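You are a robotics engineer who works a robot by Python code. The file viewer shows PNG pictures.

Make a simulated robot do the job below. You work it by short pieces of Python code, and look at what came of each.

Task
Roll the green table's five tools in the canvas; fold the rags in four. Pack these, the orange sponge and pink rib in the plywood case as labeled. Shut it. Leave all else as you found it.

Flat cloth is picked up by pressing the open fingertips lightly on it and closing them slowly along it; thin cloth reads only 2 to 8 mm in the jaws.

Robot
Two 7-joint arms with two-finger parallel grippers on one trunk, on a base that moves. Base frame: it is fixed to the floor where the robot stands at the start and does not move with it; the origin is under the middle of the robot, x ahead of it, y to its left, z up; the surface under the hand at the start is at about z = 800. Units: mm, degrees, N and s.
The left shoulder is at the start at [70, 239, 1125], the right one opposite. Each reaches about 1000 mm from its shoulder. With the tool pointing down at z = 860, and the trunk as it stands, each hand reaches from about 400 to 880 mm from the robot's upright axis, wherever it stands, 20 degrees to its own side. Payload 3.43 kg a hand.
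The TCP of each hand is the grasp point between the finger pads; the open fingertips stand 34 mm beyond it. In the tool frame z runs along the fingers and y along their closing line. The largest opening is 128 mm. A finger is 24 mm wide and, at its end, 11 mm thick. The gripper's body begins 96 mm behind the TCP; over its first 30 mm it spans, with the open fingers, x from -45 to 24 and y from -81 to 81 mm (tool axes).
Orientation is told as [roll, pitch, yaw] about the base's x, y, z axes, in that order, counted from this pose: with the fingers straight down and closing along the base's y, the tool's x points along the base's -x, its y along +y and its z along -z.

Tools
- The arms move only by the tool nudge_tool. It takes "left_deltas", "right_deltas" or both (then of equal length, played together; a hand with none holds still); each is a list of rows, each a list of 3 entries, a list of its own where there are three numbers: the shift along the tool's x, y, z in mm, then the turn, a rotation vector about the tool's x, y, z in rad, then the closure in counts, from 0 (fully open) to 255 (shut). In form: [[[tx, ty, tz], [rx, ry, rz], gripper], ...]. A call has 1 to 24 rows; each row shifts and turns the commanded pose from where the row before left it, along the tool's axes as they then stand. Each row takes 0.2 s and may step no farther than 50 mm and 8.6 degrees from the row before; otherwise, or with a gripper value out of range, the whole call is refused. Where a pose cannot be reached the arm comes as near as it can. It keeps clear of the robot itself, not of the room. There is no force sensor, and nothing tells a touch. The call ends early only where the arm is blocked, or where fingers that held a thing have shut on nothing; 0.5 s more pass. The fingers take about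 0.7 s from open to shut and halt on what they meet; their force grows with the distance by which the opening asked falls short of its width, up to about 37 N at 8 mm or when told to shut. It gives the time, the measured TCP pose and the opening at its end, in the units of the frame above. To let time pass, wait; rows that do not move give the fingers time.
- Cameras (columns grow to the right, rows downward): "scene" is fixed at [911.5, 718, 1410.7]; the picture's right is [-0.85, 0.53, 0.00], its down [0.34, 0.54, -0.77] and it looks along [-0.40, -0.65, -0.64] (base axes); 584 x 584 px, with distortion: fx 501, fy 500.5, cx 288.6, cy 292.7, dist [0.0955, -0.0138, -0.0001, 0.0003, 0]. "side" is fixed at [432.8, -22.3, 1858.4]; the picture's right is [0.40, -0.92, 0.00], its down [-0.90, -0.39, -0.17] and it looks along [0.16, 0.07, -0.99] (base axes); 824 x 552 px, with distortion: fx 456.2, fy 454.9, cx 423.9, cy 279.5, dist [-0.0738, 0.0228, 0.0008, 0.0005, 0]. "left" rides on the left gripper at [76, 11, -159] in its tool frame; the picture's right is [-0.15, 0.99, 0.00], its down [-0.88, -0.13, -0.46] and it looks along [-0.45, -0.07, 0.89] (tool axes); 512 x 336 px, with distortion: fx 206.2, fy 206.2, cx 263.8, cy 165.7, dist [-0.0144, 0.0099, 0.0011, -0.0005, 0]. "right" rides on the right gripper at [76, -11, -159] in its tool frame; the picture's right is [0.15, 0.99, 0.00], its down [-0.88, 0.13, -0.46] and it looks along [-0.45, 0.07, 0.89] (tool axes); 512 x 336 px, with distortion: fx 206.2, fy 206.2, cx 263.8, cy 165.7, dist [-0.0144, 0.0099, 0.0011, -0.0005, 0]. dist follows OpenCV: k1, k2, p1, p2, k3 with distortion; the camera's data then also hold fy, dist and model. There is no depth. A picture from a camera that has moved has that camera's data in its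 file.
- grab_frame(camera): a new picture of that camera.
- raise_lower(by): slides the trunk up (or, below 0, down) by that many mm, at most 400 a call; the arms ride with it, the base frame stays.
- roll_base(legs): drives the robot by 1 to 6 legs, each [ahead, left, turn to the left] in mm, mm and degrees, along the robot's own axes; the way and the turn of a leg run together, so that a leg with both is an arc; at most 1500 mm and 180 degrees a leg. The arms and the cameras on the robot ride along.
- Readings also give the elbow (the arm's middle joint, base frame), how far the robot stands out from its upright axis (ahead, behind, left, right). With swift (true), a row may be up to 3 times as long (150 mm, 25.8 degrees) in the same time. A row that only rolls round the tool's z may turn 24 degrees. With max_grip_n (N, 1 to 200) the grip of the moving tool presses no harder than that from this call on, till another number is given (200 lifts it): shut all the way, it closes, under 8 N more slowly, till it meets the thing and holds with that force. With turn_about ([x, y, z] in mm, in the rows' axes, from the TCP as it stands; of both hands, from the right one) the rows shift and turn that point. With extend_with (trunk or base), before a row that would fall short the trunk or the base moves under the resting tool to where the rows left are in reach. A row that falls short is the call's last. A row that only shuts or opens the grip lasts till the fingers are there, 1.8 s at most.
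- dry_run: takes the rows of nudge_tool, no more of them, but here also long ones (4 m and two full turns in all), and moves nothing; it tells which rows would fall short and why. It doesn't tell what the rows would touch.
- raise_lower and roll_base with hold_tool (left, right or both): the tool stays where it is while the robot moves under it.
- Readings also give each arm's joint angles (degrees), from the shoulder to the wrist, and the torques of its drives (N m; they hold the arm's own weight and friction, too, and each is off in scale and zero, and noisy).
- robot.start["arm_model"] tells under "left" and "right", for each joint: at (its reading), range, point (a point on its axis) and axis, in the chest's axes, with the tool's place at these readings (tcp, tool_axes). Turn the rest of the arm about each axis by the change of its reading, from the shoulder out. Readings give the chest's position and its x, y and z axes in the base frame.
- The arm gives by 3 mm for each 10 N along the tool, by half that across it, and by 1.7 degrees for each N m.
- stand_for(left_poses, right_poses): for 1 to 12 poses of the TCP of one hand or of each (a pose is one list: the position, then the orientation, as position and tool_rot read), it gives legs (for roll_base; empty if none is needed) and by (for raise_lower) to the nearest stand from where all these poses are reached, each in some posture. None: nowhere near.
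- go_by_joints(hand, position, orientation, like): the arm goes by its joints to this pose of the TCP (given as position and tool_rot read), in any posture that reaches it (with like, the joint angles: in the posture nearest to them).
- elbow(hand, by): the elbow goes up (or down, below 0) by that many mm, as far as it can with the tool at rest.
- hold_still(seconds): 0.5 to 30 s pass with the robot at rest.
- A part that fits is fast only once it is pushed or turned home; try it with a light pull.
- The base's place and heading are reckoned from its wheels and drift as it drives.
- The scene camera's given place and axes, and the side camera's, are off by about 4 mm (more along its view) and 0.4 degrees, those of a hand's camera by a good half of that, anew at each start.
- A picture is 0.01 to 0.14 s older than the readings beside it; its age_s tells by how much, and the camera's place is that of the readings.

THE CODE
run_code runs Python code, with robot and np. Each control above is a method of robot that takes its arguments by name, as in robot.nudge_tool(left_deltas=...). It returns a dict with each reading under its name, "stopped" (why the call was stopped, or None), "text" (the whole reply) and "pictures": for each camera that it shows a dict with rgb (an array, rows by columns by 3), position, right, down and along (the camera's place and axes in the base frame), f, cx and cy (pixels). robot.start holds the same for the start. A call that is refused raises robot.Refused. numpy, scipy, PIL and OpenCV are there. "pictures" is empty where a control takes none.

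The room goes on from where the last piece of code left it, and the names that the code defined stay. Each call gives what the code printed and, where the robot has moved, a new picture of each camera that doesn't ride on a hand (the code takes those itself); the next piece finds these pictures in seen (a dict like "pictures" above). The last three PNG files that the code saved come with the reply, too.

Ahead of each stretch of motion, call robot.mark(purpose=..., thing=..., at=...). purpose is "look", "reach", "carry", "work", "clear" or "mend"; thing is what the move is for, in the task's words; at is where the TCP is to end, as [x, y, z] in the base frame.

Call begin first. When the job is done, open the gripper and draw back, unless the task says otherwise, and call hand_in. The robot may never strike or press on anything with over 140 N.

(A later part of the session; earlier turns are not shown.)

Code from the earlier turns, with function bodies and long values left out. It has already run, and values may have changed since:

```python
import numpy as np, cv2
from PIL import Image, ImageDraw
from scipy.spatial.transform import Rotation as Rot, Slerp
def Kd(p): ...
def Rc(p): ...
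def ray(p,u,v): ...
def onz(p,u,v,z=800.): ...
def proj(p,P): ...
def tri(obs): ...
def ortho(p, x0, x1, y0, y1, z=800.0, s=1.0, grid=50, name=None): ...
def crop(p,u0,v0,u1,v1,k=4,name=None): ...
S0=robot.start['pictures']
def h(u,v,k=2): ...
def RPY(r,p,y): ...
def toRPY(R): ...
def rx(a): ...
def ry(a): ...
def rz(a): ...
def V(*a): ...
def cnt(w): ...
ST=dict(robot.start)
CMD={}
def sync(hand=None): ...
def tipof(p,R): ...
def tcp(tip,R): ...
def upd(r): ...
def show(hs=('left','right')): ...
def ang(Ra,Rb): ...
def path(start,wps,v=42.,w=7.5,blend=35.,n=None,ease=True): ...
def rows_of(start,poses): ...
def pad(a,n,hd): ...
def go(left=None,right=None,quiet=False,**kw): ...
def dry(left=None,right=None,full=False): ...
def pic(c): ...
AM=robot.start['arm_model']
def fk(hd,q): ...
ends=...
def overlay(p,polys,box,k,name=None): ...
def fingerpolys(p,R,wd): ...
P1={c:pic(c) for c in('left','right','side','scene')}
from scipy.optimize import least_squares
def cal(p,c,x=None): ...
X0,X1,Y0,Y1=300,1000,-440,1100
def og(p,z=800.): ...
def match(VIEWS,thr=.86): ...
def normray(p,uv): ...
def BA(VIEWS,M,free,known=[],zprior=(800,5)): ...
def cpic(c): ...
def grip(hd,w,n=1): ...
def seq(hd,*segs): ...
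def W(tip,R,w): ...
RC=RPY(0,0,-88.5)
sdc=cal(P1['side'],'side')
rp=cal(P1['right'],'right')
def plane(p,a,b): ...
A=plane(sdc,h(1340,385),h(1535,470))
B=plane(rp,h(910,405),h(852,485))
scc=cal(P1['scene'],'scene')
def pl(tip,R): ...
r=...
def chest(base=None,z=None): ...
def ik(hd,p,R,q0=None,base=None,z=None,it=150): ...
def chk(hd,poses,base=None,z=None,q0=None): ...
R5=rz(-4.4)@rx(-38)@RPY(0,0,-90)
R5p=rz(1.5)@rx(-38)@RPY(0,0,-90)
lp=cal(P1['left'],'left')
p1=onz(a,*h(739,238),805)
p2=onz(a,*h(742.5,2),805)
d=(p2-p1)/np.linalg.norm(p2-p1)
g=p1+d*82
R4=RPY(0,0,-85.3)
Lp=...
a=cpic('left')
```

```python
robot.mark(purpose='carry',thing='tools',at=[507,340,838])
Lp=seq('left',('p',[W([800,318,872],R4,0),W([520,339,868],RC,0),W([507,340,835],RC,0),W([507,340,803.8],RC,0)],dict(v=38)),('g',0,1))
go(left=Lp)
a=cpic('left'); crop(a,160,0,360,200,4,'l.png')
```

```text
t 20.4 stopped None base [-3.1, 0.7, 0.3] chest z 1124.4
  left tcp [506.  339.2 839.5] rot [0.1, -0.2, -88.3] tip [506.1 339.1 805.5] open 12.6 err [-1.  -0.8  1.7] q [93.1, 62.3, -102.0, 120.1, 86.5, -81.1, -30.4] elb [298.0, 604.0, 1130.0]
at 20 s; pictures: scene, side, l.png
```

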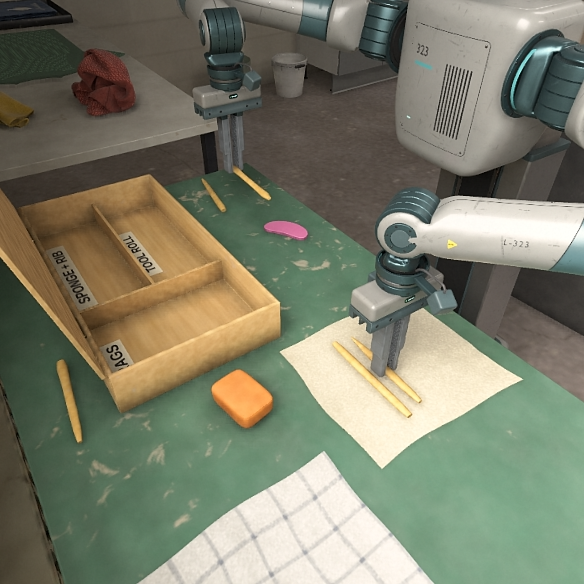

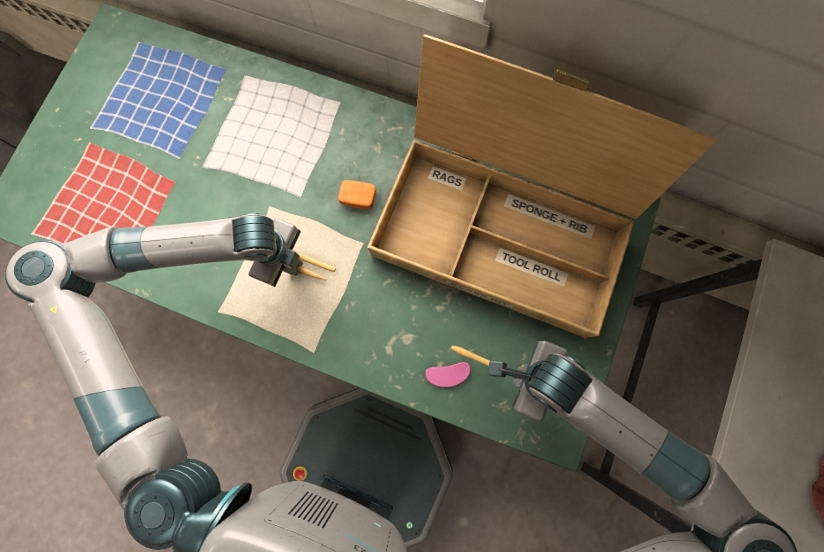

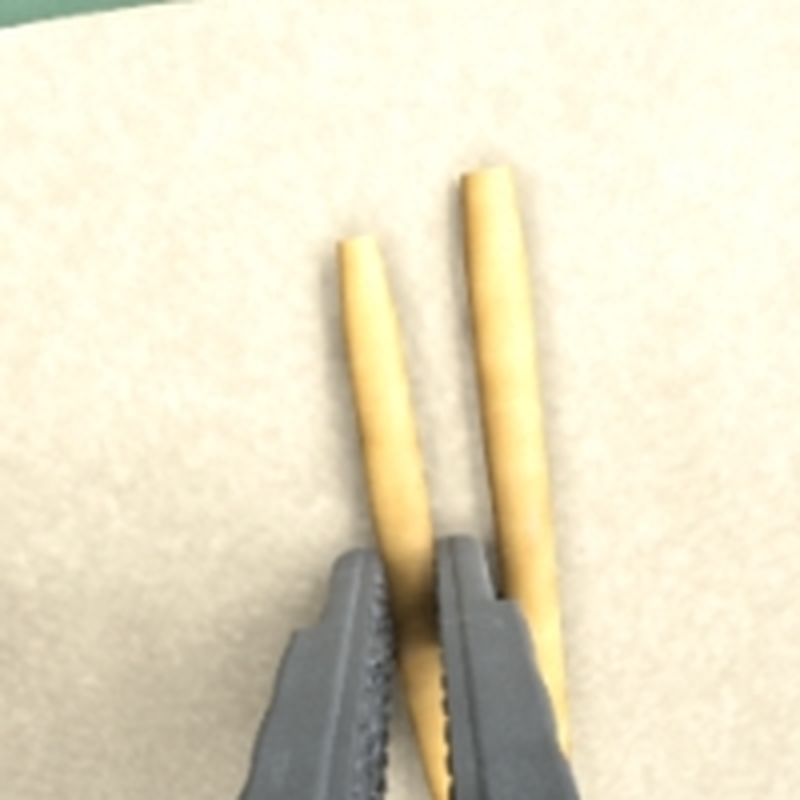

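```python
def drive(legs,**kw):
    old={hd:(V(*ST[hd+'_position']),RPY(*ST[hd+'_tool_rot'])) for hd in CMD}
    r=robot.roll_base(legs=legs,**kw); upd(r)
    for hd in CMD:
        off=CMD[hd][0]-old[hd][0]; dR=CMD[hd][1]@old[hd][1].T
        CMD[hd][0]=V(*ST[hd+'_position'])+off; CMD[hd][1]=dR@RPY(*ST[hd+'_tool_rot'])
    if r['stopped']: print(r['text'])
    show(); return r
robot.mark(purpose='clear',thing='tools',at=[507,340,890])
go(left=seq('left',('g',19),),quiet=True)
robot.mark(purpose='reach',thing='tools',at=[945,200,836])
Lp=seq('left',('p',[W([507,340,865],RC,19),W([775,165,900],R5,34)],dict(v=42)))
dry(left=Lp); go(left=Lp)
drive([[146,165,0]])
P2={c:cpic(c) for c in('left','right','side','scene')}
crop(P2['left'],0,0,512,336,2,'l.png');
```

```text
every row is in reach
t 24.4 stopped None base [-3.1, 0.7, 0.3] chest z 1122.4
  left tcp [775.9 185.  928.3] rot [0.2, -37.9, -94.5] tip [774.4 164.2 901.5] open 32.6 err [-0.7 -0.9  1.5] q [87.3, 29.9, -83.9, 52.1, 121.5, -80.9, -74.9] elb [457.0, 425.0, 1108.0]
t 26.5 stopped None base [148.7, 164.9, -0.1] chest z 1122.3
  left tcp [923.5 347.  927.1] rot [-0.1, -38.0, -94.4] tip [921.8 326.1 900.3] open 32.6 err [-0.7 -0.9  1.5] q [87.2, 29.8, -83.9, 51.8, 121.5, -81.1, -75.0] elb [605.0, 586.0, 1107.0]
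  right tcp [626.1 -59.  939. ] rot [-0.1, 0.0, -89.0] tip [626. -59. 905.] open 13.3 err [-1.  -1.5  0.3] q [103.3, 49.1, -97.0, 127.0, -81.4, 87.2, -14.0] elb [514.0, -380.0, 1189.0]
at 27 s; pictures: scene, side, l.png
```

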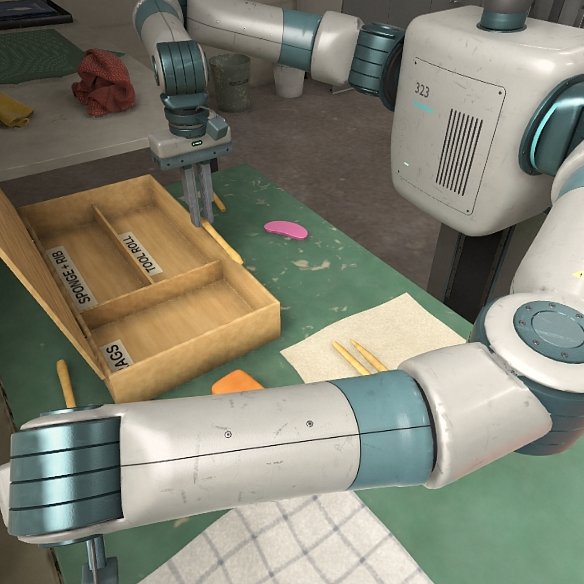

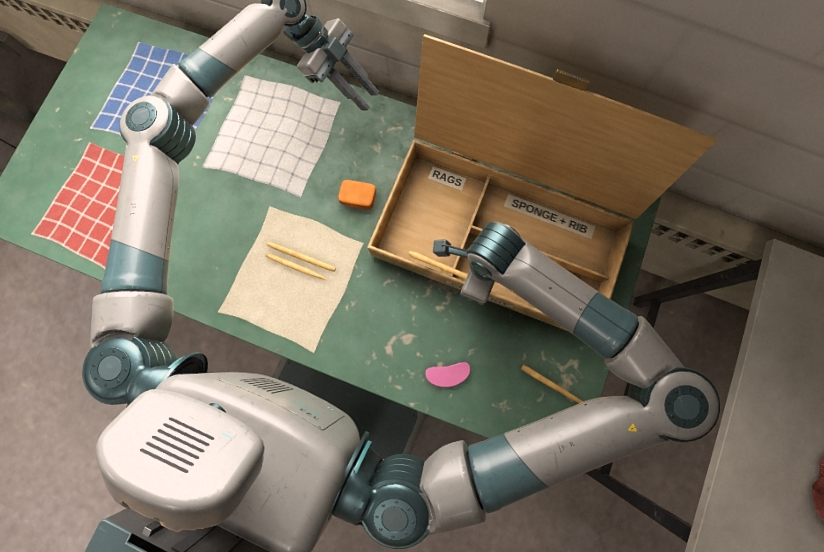

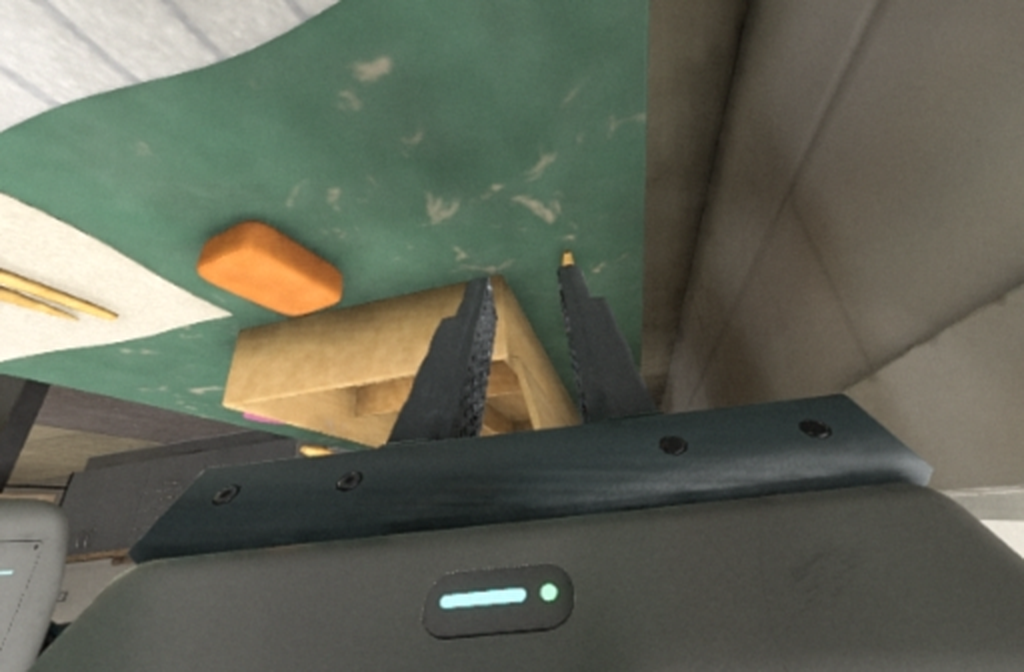

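```python
REF=cal(P1['side'],'side'); REF0=cal(S0['side'],'side')
DR=np.zeros(3)  # world -> reckoned frame: dx, dy, dtheta about (600,400)
PIV=V(600,400,0)
def w2r(P,dr=None):
    dr=DR if dr is None else dr
    return (np.array(P,float)-PIV)@rz(dr[2]).T+PIV+V(dr[0],dr[1],0)
def shift(p,dr=None):
    dr=DR if dr is None else dr
    q=dict(p); q['position']=w2r(p['position'],dr)
    for k in('right','down','along'): q[k]=rz(dr[2])@p[k]
    return q
def cpic(c):
    p=cal(pic(c),c); return shift(p) if c in('side','scene') else p
def drift(views,refs=None,thr=.8,apply=True,m=14):
    global DR
    A=[];B=[]
    for rf in (refs or [REF,REF0]):
        ref,_=og(rf); msk=np.zeros(ref.shape,np.uint8)+255
        def blk(x0,x1,y0,y1): msk[max(0,X1-x1):X1-x0,max(0,Y1-y1):max(0,Y1-y0)]=0
        blk(595,1000,-440,235);blk(680,835,215,392)
        pts=cv2.goodFeaturesToTrack(ref,400,0.003,16,mask=msk,blockSize=9)[:,0].astype(int); r=15
        for vw in views:
            G,_=og(vw)
            for u,v in pts:
                if min(u,v)<r+m or u>=ref.shape[1]-r-m or v>=ref.shape[0]-r-m: continue
                if np.linalg.norm(V(X1-v,Y1-u,800)-vw['position'])>520: continue
                c=cv2.matchTemplate(G[v-r-m:v+r+m+1,u-r-m:u+r+m+1],ref[v-r:v+r+1,u-r:u+r+1],cv2.TM_CCOEFF_NORMED); _,mx,_,(a,b)=cv2.minMaxLoc(c)
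                if mx>thr and 0<a<2*m and 0<b<2*m:
                    da=.5*(c[b,a-1]-c[b,a+1])/(c[b,a-1]-2*mx+c[b,a+1]); db=.5*(c[b-1,a]-c[b+1,a])/(c[b-1,a]-2*mx+c[b+1,a])
                    A.append([X1-v,Y1-u,800]);B.append([X1-(v+b+db-m),Y1-(u+a+da-m),800])
    A=np.array(A,float);B=np.array(B,float)
    s=least_squares(lambda x:np.r_[(w2r(A,x)-B)[:,:2].ravel(),(x[2]-DR[2])/.25],DR.copy(),loss='cauchy',f_scale=1.5)
    e=np.linalg.norm(w2r(A,s.x)-B,axis=1); print('drift',s.x.round(2),'n',len(A),'inl',(e<2.5).sum(),'med',np.median(e).round(2))
    if apply: DR=s.x
drift([P2['left'],P2['right']])
a=P2['left']
print('T5 end',onz(a,*h(568,253),804).round(1),w2r(V(946.6,218.4,803)).round(1),w2r(onz(scc,*h(122,719),805)).round(1))
print('case BL bottom',onz(a,*h(500,276),800).round(1))
print('lid bottom corner',tri([(scc,*h(207,757)),(cal(pic('scene'),'scene'),*h(207,757)),(sdc,*h(830,276))]))
```

```text
drift [-1.03 -1.18 -0.04] n 85 inl 70 med 0.53
T5 end [945.3 215.8 804. ] [945.4 217.  803. ] [931.9  48.6 805. ]
case BL bottom [881.2 194.7 800. ]
lid bottom corner (array([890.7, 198.1, 878.6]), [0.6, 0.6, 1.2])
at 27 s; pictures: none, as the robot has not moved
```

```python
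Lp=seq('left',('p',[W([946,225,862],R5,34),W([941.8,165,807.6],R5,32)],dict(v=30)),('g',32,1),('g',8,4),('g',0))
dry(left=Lp); go(left=Lp)
a=cpic('left'); crop(a,160,20,360,220,4,'l.png');
```

```text
every row is in reach
t 31.5 stopped None base [148.7, 165.0, -0.1] chest z 1123.5
  left tcp [942.2 184.8 836.2] rot [0.1, -37.9, -94.6] tip [940.6 164.  809.4] open 9.9 err [-1.2 -1.1  1.8] q [80.4, 12.1, -83.5, 40.2, 116.8, -72.1, -73.9] elb [638.0, 459.0, 1057.0]
at 31 s; pictures: scene, side, l.png
```

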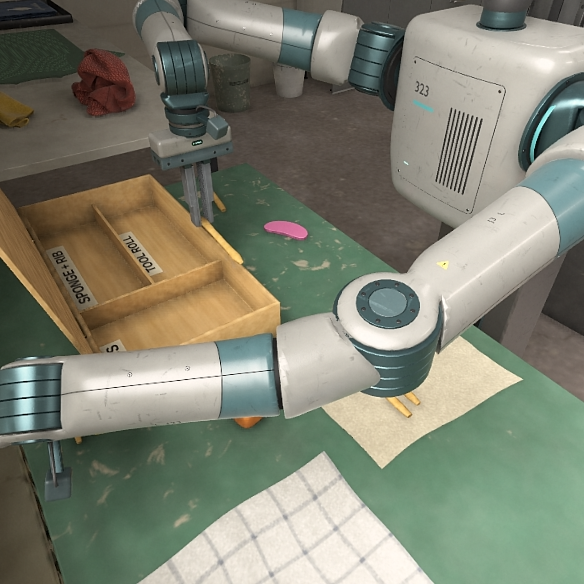

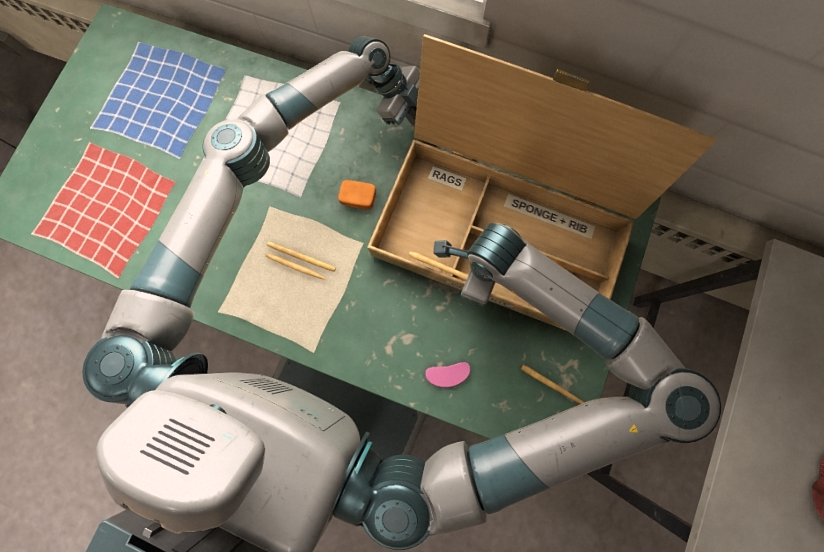

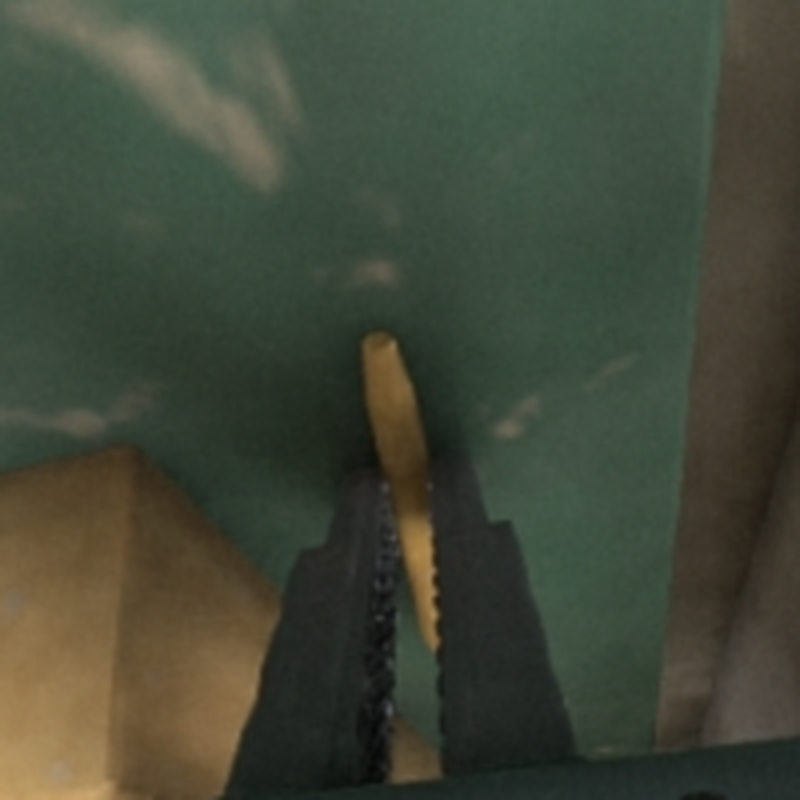

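```python
robot.mark(purpose='carry',thing='tools',at=[520,400,850])
Lp=seq('left',('p',[W([944,185,824],R5,0),W([956,355,840],R5,0),W([800,365,885],R5p,0)],dict(v=32,blend=25)))
dry(left=Lp); go(left=Lp)
a=cpic('left'); crop(a,160,20,360,220,4,'l.png');
```

```text
every row is in reach
t 35.4 stopped None base [148.7, 165.0, -0.1] chest z 1119.5
  left tcp [798.  383.6 913.4] rot [0.4, -38.0, -89.0] tip [798.6 362.7 886.6] open 9.9 err [-1.5 -2.3  1.6] q [84.8, 51.6, -84.7, 91.0, 116.9, -67.2, -55.5] elb [509.0, 717.0, 1097.0]
at 35 s; pictures: scene, side, l.png
```

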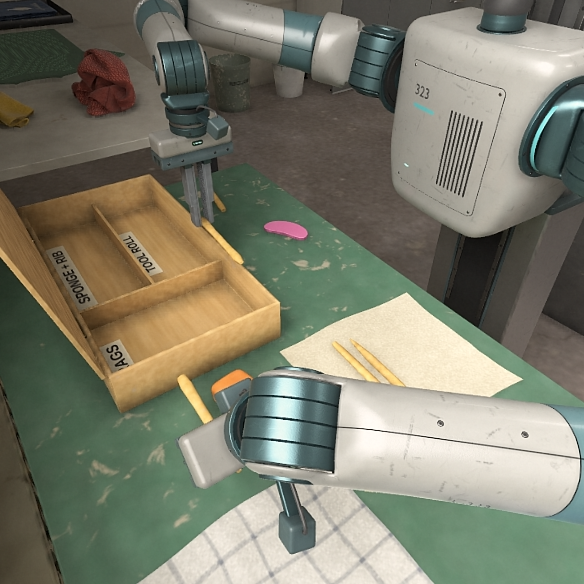

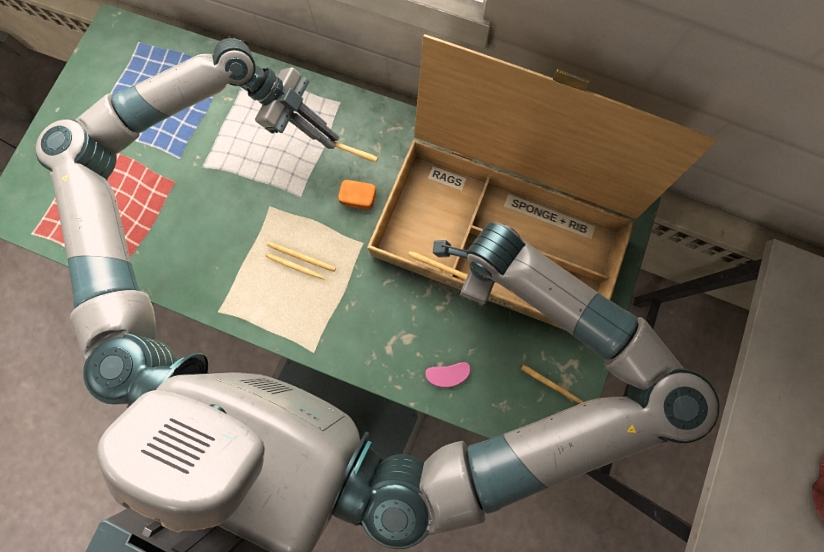

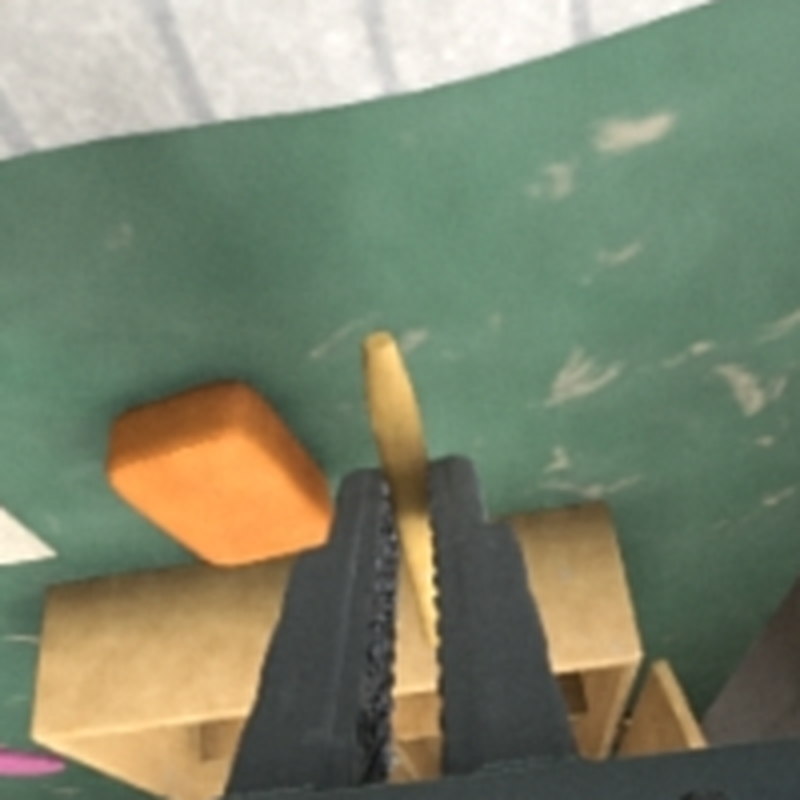

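```python
def RT(th,lean=0,yaw=-90,head=1.5): return rz(head)@ry(-th)@rx(lean)@RPY(0,0,yaw)
for base in([-10,335,0],[-60,335,0]):
    print(base)
    chk('left',[([520,375,820],R5p),([612,430,802],RC)]+[([520,385,815],RT(t,-15)) for t in(0,-25,-50,0,30,65)],base)
    chk('right',[([520,270,815],RC),([497,-318,802],RPY(0,0,-97)),([520,340,820],RC),([612,250,802],RC)]+[([520,295,815],RT(t,15)) for t in(0,-25,-50,0,30,65)],base)
```

```text
[-10, 335, 0]
left [520 375 820] [ -0. -38. -88.] err 0.0 q [ 82.  45. -94. 117.  93. -48. -21.] elb [ 387.  851. 1072.] wr [ 516.  541. 1033.]
left [612 430 802] [  0.   0. -88.] err 0.0 q [  94.   25. -104.   95.   93.  -77.  -19.] elb [ 464.  726. 1143.] wr [ 612.  430. 1072.]
left [520 385 815] [ -0. -15. -88.] err 0.0 q [  92.   33. -100.  115.   90.  -66.   -7.] elb [ 440.  780. 1128.] wr [ 518.  455. 1076.]
left [520 385 815] [-26. -14. -82.] err 0.0 q [ 88.  28. -97.  92. 117. -79. -26.] elb [ 457.  745. 1101.] wr [ 628.  458. 1051.]
left [520 385 815] [-51. -10. -77.] err 0.0 q [ 82.  19. -97.  66. 134. -98. -35.] elb [ 474.  682. 1056.] wr [718. 460. 983.]
left [520 385 815] [ -0. -15. -88.] err 0.0 q [  93.   33. -101.  115.   90.  -65.   -7.] elb [ 440.  779. 1135.] wr [ 518.  455. 1076.]
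left [520 385 815] [ 31. -13. -96.] err 0.0 q [  91.   32. -107.  136.   44.  -73.   21.] elb [ 442.  776. 1118.] wr [ 388.  451. 1041.]
left [520 385 815] [  66.   -6. -102.] err 0.0 q [  78.   24. -124.  143.   -9. -103.   28.] elb [ 452.  725. 1019.] wr [282. 449. 925.]
right [520 270 815] [  0.   0. -88.] err 0.1 q [  94.   25. -100.  111.  -90.   81.   -6.] elb [ 464.  -59. 1140.] wr [ 520.  270. 1085.]
right [ 497 -318  802] [  0.   0. -97.] err 0.0 q [  97.   81. -105.   88.  -89.   81.  -77.] elb [ 162. -323. 1122.] wr [ 497. -318. 1072.]
right [520 340 820] [  0.   0. -88.] err 0.0 q [  94.   16. -100.  106.  -89.   81.   -2.] elb [ 483.    8. 1143.] wr [ 520.  340. 1090.]
right [612 250 802] [  0.   0. -88.] err 0.0 q [  92.   24. -101.   94.  -89.   80.  -22.] elb [ 467.  -50. 1129.] wr [ 612.  250. 1072.]
right [520 295 815] [  0.  15. -88.] err 0.0 q [ 89.  32. -96. 114. -91.  69. -10.] elb [ 445. -102. 1112.] wr [ 522.  225. 1076.]
right [520 295 815] [-26.  14. -95.] err 0.0 q [ 86.  26. -94.  91. -65.  82. -27.] elb [ 462.  -62. 1088.] wr [ 632.  228. 1051.]
right [520 295 815] [ -51.   10. -100.] err 0.0 q [ 81.  16. -96.  64. -48. 101. -36.] elb [ 477.    6. 1050.] wr [721. 230. 983.]
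right [520 295 815] [  0.  15. -88.] err 0.0 q [ 90.  32. -97. 114. -91.  69. -10.] elb [ 445. -102. 1113.] wr [ 522.  225. 1076.]
right [520 295 815] [ 31.  13. -81.] err 0.0 q [  87.   33. -103.  135. -135.   75.   15.] elb [ 441. -109. 1095.] wr [ 391.  222. 1041.]
right [520 295 815] [ 66.   6. -75.] err 56.2 q [ 103.   -3. -146.  143. -163.  103.   70.] elb [ 485.  135. 1186.] wr [278. 250. 946.]
[-60, 335, 0]
left [520 375 820] [ -0. -38. -88.] err 0.0 q [ 82.  42. -92. 107. 100. -50. -30.] elb [ 351.  834. 1070.] wr [ 516.  541. 1033.]
left [612 430 802] [  0.   0. -88.] err 0.0 q [  94.   22. -104.   83.   95.  -78.  -28.] elb [ 423.  702. 1140.] wr [ 612.  430. 1072.]
left [520 385 815] [ -0. -15. -88.] err 0.0 q [  92.   31. -100.  105.   93.  -66.  -15.] elb [ 397.  766. 1129.] wr [ 518.  455. 1076.]
left [520 385 815] [-26. -14. -82.] err 0.0 q [ 88.  24. -97.  80. 119. -83. -33.] elb [ 417.  717. 1100.] wr [ 628.  458. 1051.]
left [520 385 815] [-51. -10. -77.] err 0.0 q [  82.   12. -100.   48.  135. -106.  -44.] elb [ 435.  628. 1059.] wr [718. 460. 983.]
left [520 385 815] [ -0. -15. -88.] err 0.0 q [ 90.  31. -97. 105.  92. -69. -15.] elb [ 396.  768. 1117.] wr [ 518.  455. 1076.]
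left [520 385 815] [ 31. -13. -96.] err 0.0 q [  89.   33. -103.  128.   48.  -70.   12.] elb [ 388.  783. 1106.] wr [ 388.  451. 1041.]
left [520 385 815] [  66.   -6. -102.] err 0.0 q [  76.   29. -115.  136.   -7.  -93.   21.] elb [ 386.  758. 1013.] wr [282. 449. 925.]
right [520 270 815] [  0.   0. -88.] err 0.0 q [  93.   24. -100.  102.  -89.   81.  -14.] elb [ 418.  -48. 1137.] wr [ 520.  270. 1085.]
right [ 497 -318  802] [  0.   0. -97.] err 0.0 q [  95.   74. -104.   78.  -87.   81.  -79.] elb [ 163. -308. 1124.] wr [ 497. -318. 1072.]
right [520 340 820] [  0.   0. -88.] err 0.0 q [ 93.  15. -99.  96. -88.  81. -11.] elb [ 435.   16. 1139.] wr [ 520.  340. 1090.]
right [612 250 802] [  0.   0. -88.] err 0.0 q [  91.   21. -100.   83.  -87.   81.  -30.] elb [ 425.  -27. 1124.] wr [ 612.  250. 1072.]
right [520 295 815] [  0.  15. -88.] err 0.0 q [ 89.  30. -95. 104. -88.  70. -18.] elb [ 401.  -89. 1109.] wr [ 522.  225. 1076.]
right [520 295 815] [-26.  14. -95.] err 0.0 q [ 86.  22. -93.  78. -64.  86. -34.] elb [ 421.  -34. 1086.] wr [ 632.  228. 1051.]
right [520 295 815] [ -51.   10. -100.] err 0.0 q [  82.    9. -100.   44.  -46.  108.  -46.] elb [ 437.   63. 1057.] wr [721. 230. 983.]
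right [520 295 815] [  0.  15. -88.] err 0.0 q [ 85.  30. -89. 104. -91.  75. -18.] elb [ 399.  -90. 1083.] wr [ 522.  225. 1076.]
right [520 295 815] [ 31.  13. -81.] err 0.0 q [  82.   34.  -95.  127. -132.   73.    4.] elb [ 384. -115. 1067.] wr [ 391.  222. 1041.]
right [520 295 815] [ 66.   6. -75.] err 85.5 q [ 105.    3. -146.  137. -163.   93.   65.] elb [ 435.   91. 1201.] wr [279. 245. 943.]
at 35 s; pictures: none, as the robot has not moved
```

```python
robot.mark(purpose='carry',thing='tools',at=[520,270,850])
drive([[-188,170,0]])
P3={c:cpic(c) for c in('left','right','side','scene')}
drift([P3['left'],P3['right']])
P3={c:cpic(c) for c in('left','right','side','scene')}
crop(P3['right'],0,0,512,336,2,'r.png');crop(P3['left'],0,0,512,336,2,'l.png');
ortho(P3['side'],320,660,180,500,z=807,s=3,grid=20,name='o.png');
```

```text
t 37.9 stopped None base [-39.5, 331.7, 0.1] chest z 1119.5
  left tcp [609.8 553.  913.1] rot [0.4, -38.0, -88.8] tip [610.5 532.1 886.3] open 9.9 err [-1.5 -2.3  1.6] q [84.8, 51.6, -84.7, 91.0, 116.9, -67.2, -55.5] elb [319.0, 885.0, 1096.0]
  right tcp [438.7 108.8 939.2] rot [0.0, 0.0, -88.8] tip [438.7 108.8 905.2] open 13.3 err [-1.7 -1.9  0.6] q [103.5, 49.1, -96.9, 126.8, -81.1, 87.4, -14.1] elb [327.0, -212.0, 1187.0]
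drift [-0.36 -1.23 -0.17] n 94 inl 90 med 0.67
at 38 s; pictures: scene, side, r.png, l.png, o.png
```

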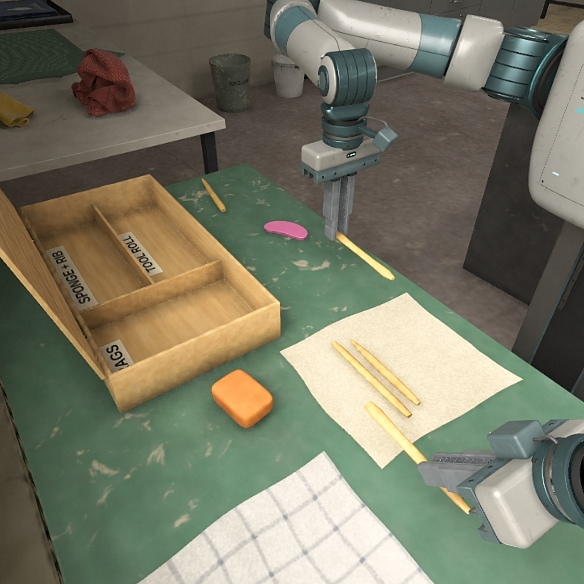

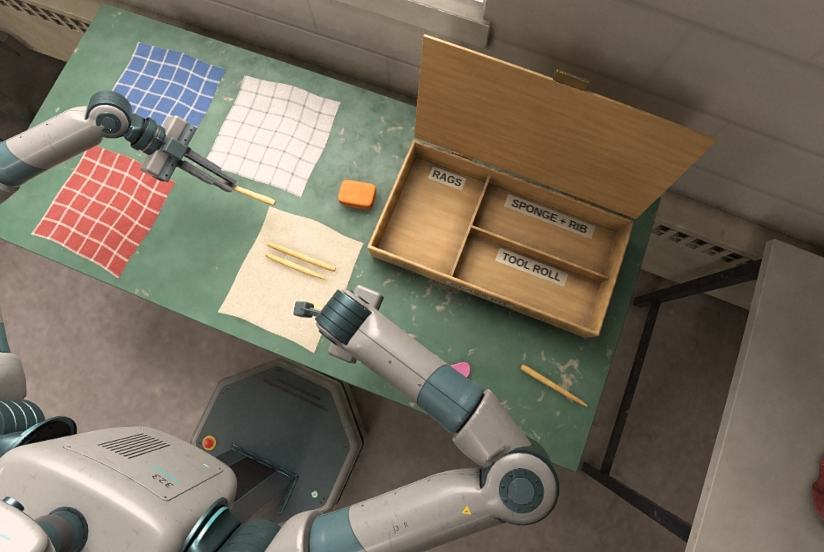

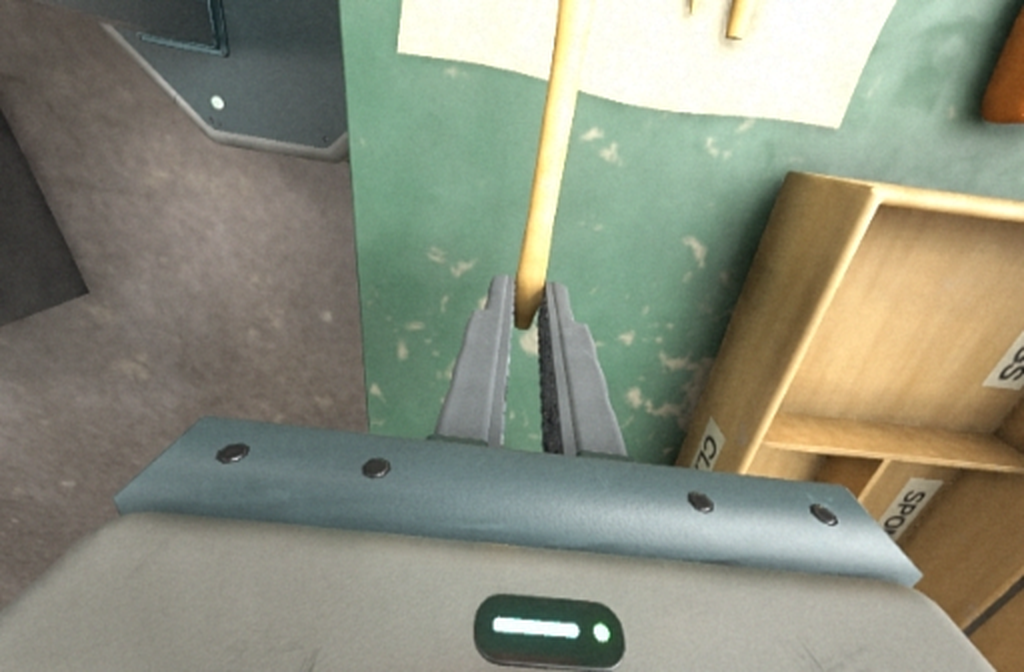

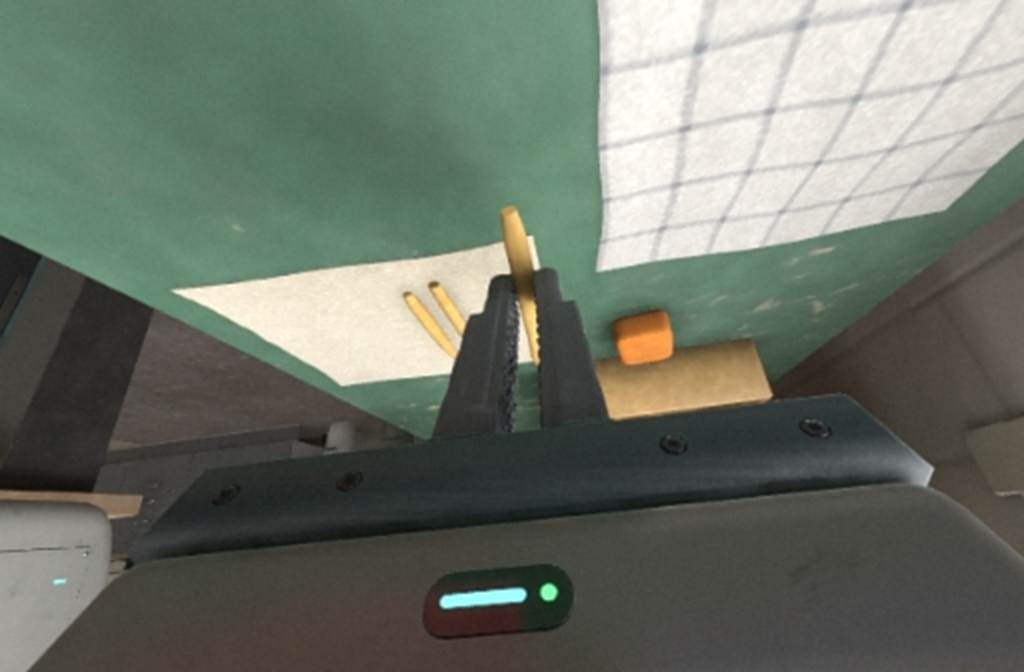

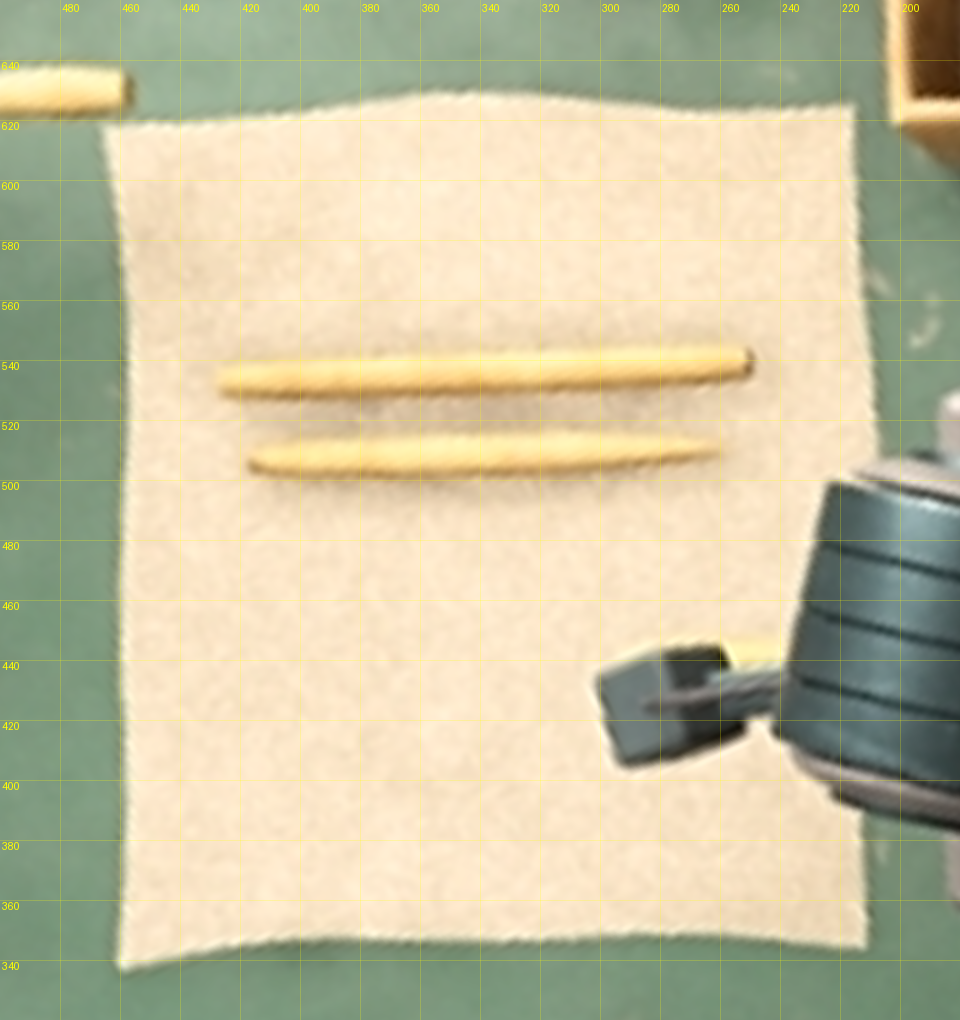

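```python
R3=rx(-2.5)@RC
Rp=seq('right',('p',[W([515,262,860],R3,0),W([523.3,272,835],R3,0),W([523.3,272,815],R3,0)],dict(v=32)),('g',0,1))
dry(right=Rp); go(right=Rp)
a=cpic('right'); b=cpic('scene')
im=Image.new('RGB',(1600,800)); im.paste(crop(a,160,0,360,200,4),(0,0)); im.paste(crop(b,280,280,440,440,5),(800,0)); im.save('l.png')
```

```text
every row is in reach
t 40.1 stopped None base [-39.4, 331.7, 0.1] chest z 1119.2
  right tcp [522.2 272.  849.8] rot [0.2, -2.4, -88.9] tip [522.3 270.6 815.8] open 13.3 err [-1.1 -1.5  0.8] q [94.1, 22.5, -100.4, 104.7, -89.3, 82.8, -9.1] elb [437.0, -43.0, 1143.0]
at 40 s; pictures: scene, side, l.png
```

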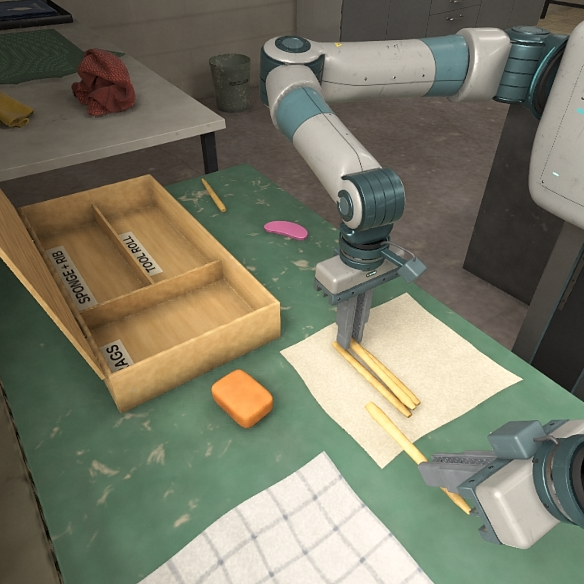

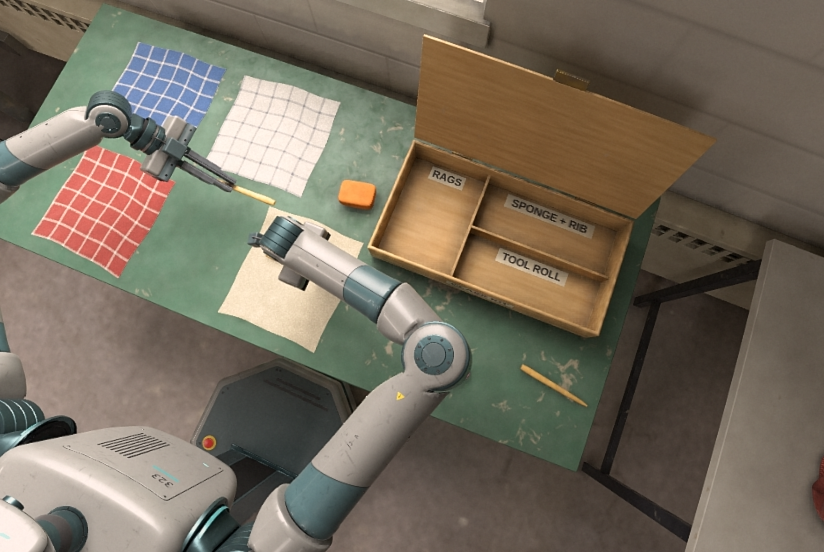

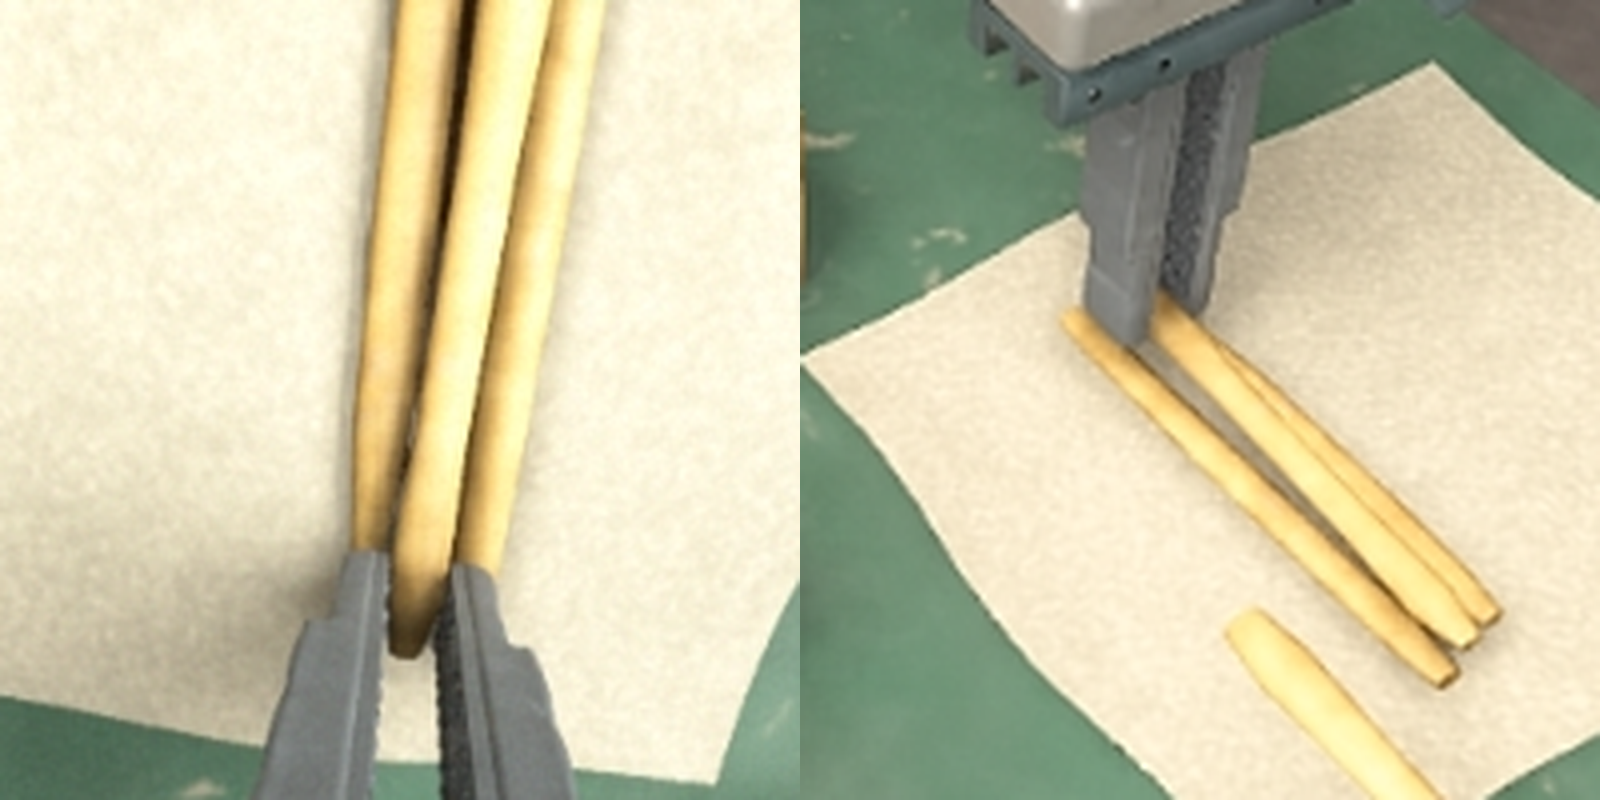

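```python
robot.mark(purpose='clear',thing='tools',at=[523,272,890])
go(right=seq('right',('g',22),),quiet=True)
robot.mark(purpose='reach',thing='tools',at=[497,-318,835])
R2=RPY(0,0,-97.1)
Rp=seq('right',('p',[W([523,268,880],RC,24),W([497,-290,900],R2,40),W([497,-316,860],R2,40)],dict(v=44)))
Lp=pad([],5,'left')+seq('left',('p',[W([528,378,865],R5p,0),W([527.8,371,835],R5p,0)],dict(n=len(Rp)-5)))
dry(left=Lp,right=Rp); go(left=Lp,right=Rp)
a=cpic('left'); b=cpic('scene'); c=cpic('right')
im=Image.new('RGB',(1600,800)); im.paste(crop(a,160,0,360,200,4),(0,0)); im.paste(crop(b,280,280,440,440,5),(800,0)); im.save('l.png')
ortho(c,450,550,-430,-210,z=805,s=4,grid=20,name='r.png');
```

```text
every row is in reach
t 45.7 stopped None base [-39.4, 331.7, 0.1] chest z 1120.1
  left tcp [524.9 390.4 862.9] rot [0.4, -37.9, -88.8] tip [525.6 369.5 836.1] open 9.9 err [-2.4 -1.5  1.1] q [83.0, 42.8, -91.5, 110.9, 98.5, -50.7, -26.5] elb [363.1, 836.0, 1079.0]
  right tcp [ 493.8 -317.5  895.8] rot [0.1, 0.0, -97.0] tip [ 493.9 -317.5  861.8] open 39.2 err [-3.2 -1.5  1.8] q [100.2, 77.8, -100.7, 84.4, -87.9, 89.2, -76.5] elb [151.0, -322.0, 1136.0]
at 46 s; pictures: scene, side, l.png, r.png
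```

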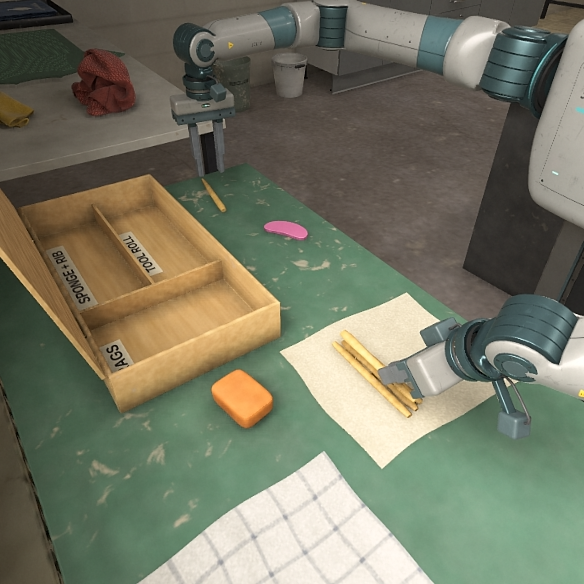

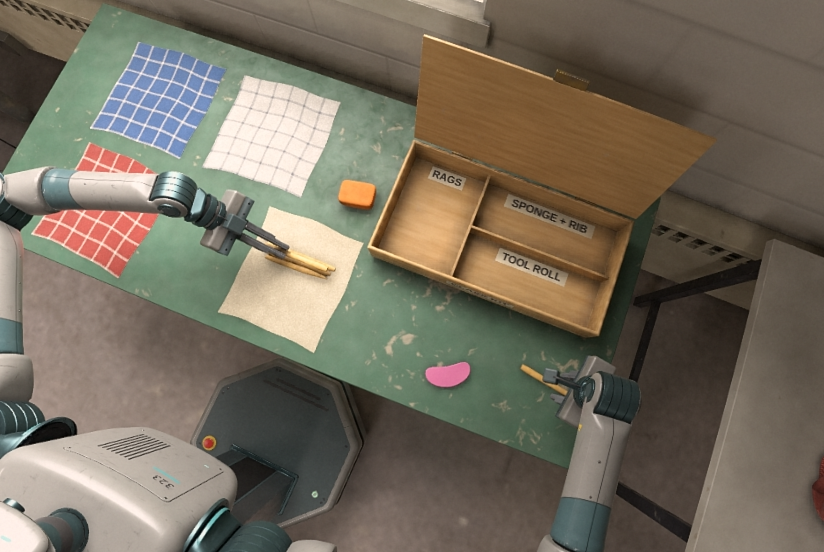

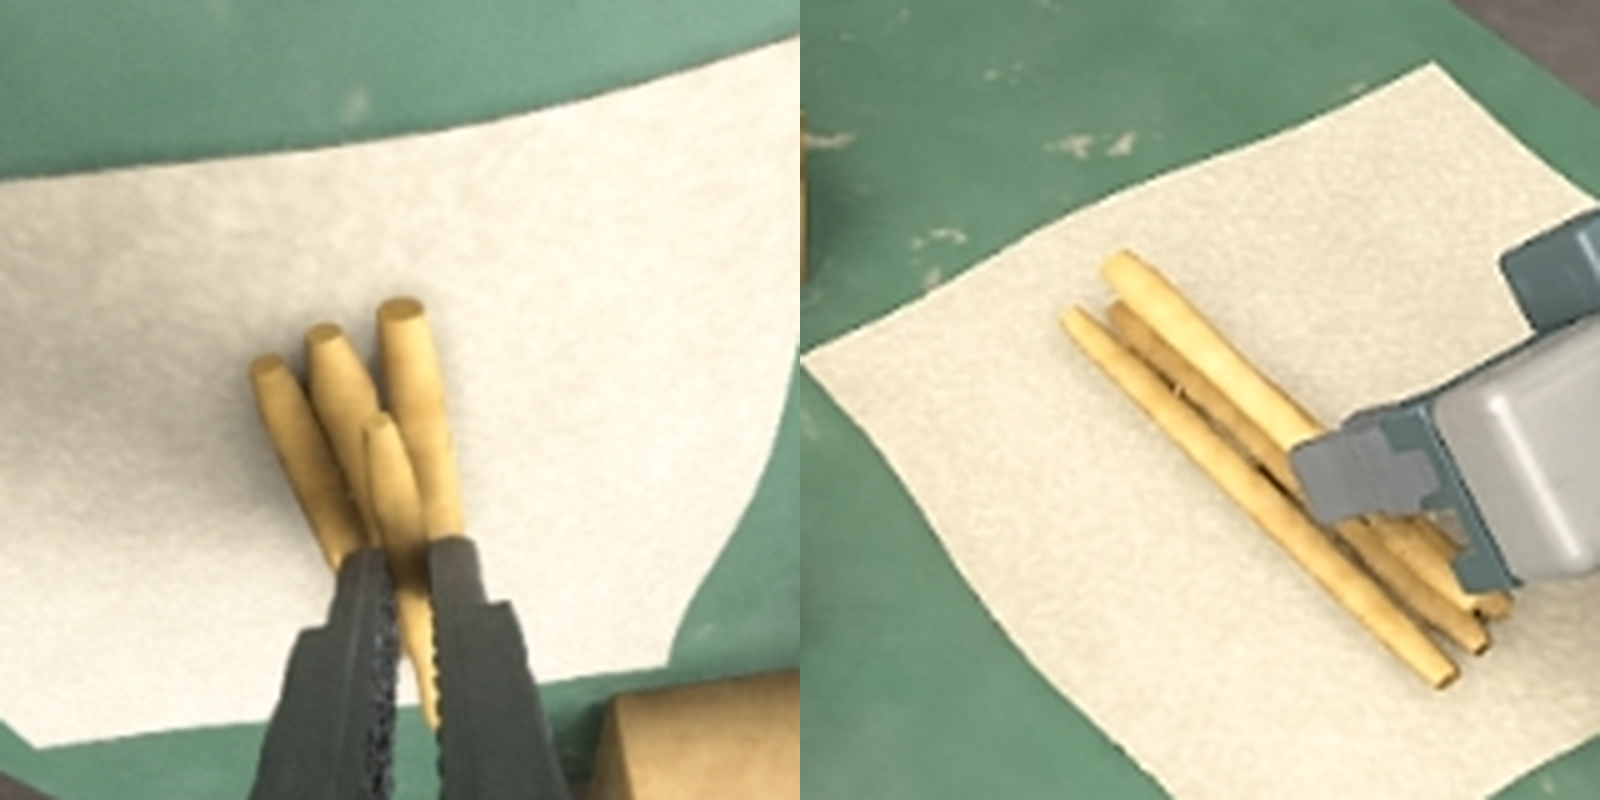

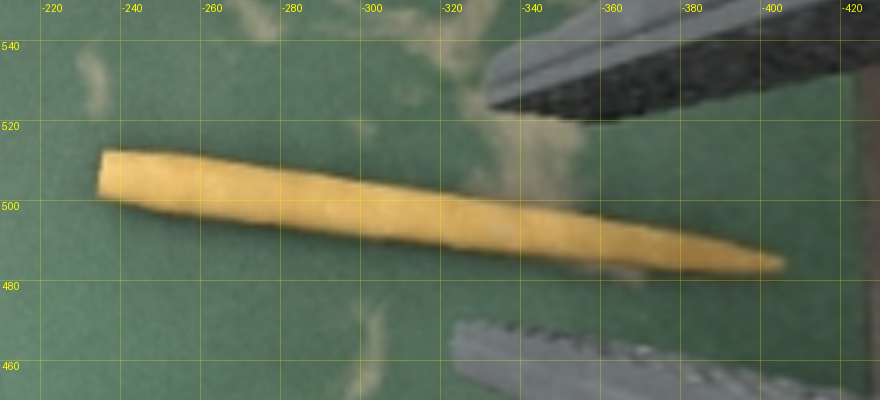

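```python
def resync(*hs,g=.85):
    for hd in hs or ('left','right'):
        p=V(*ST[hd+'_position']);R=RPY(*ST[hd+'_tool_rot'])
        CMD[hd][0]=CMD[hd][0]+g*(p-CMD[hd][0])
        CMD[hd][1]=CMD[hd][1]@Rot.from_rotvec(.6*Rot.from_matrix(CMD[hd][1].T@R).as_rotvec()).as_matrix()
resync()
robot.mark(purpose='carry',thing='tools',at=[526,390,847])
Lp=seq('left',('p',[W([526.3,369.5,820.3],R5p,0)],dict(n=3)),('g',0,2),('g',20,1),('g',20,2))
Rp=seq('right',('p',[W([495.3,-320,801.6],R2,34)],dict(n=4)),('g',34,1),('g',8,4),('g',0))
go(left=Lp,right=Rp)
a=cpic('left'); b=cpic('scene'); c=cpic('right')
im=Image.new('RGB',(1800,600)); im.paste(crop(a,160,0,360,200,3),(0,0)); im.paste(crop(b,290,290,440,440,4),(600,0)); im.paste(crop(c,160,0,360,200,3),(1200,0)); im.save('l.png')
```

```text
t 49.4 stopped None base [-39.4, 331.7, 0.1] chest z 1120.1
  left tcp [526.  390.1 847.8] rot [0.4, -37.8, -88.8] tip [526.7 369.3 820.9] open 20.0 err [ 0.2 -0.3  0.7] q [81.6, 42.5, -91.9, 110.1, 97.4, -49.9, -27.1] elb [363.0, 835.0, 1070.0]
  right tcp [ 495.1 -320.7  835.4] rot [0.0, 0.1, -97.4] tip [ 495.1 -320.6  801.4] open 11.7 err [-0.2 -0.7 -0.2] q [93.5, 77.2, -101.8, 83.0, -88.2, 81.5, -76.9] elb [156.0, -320.0, 1122.0]
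at 49 s; pictures: scene, side, l.png
```

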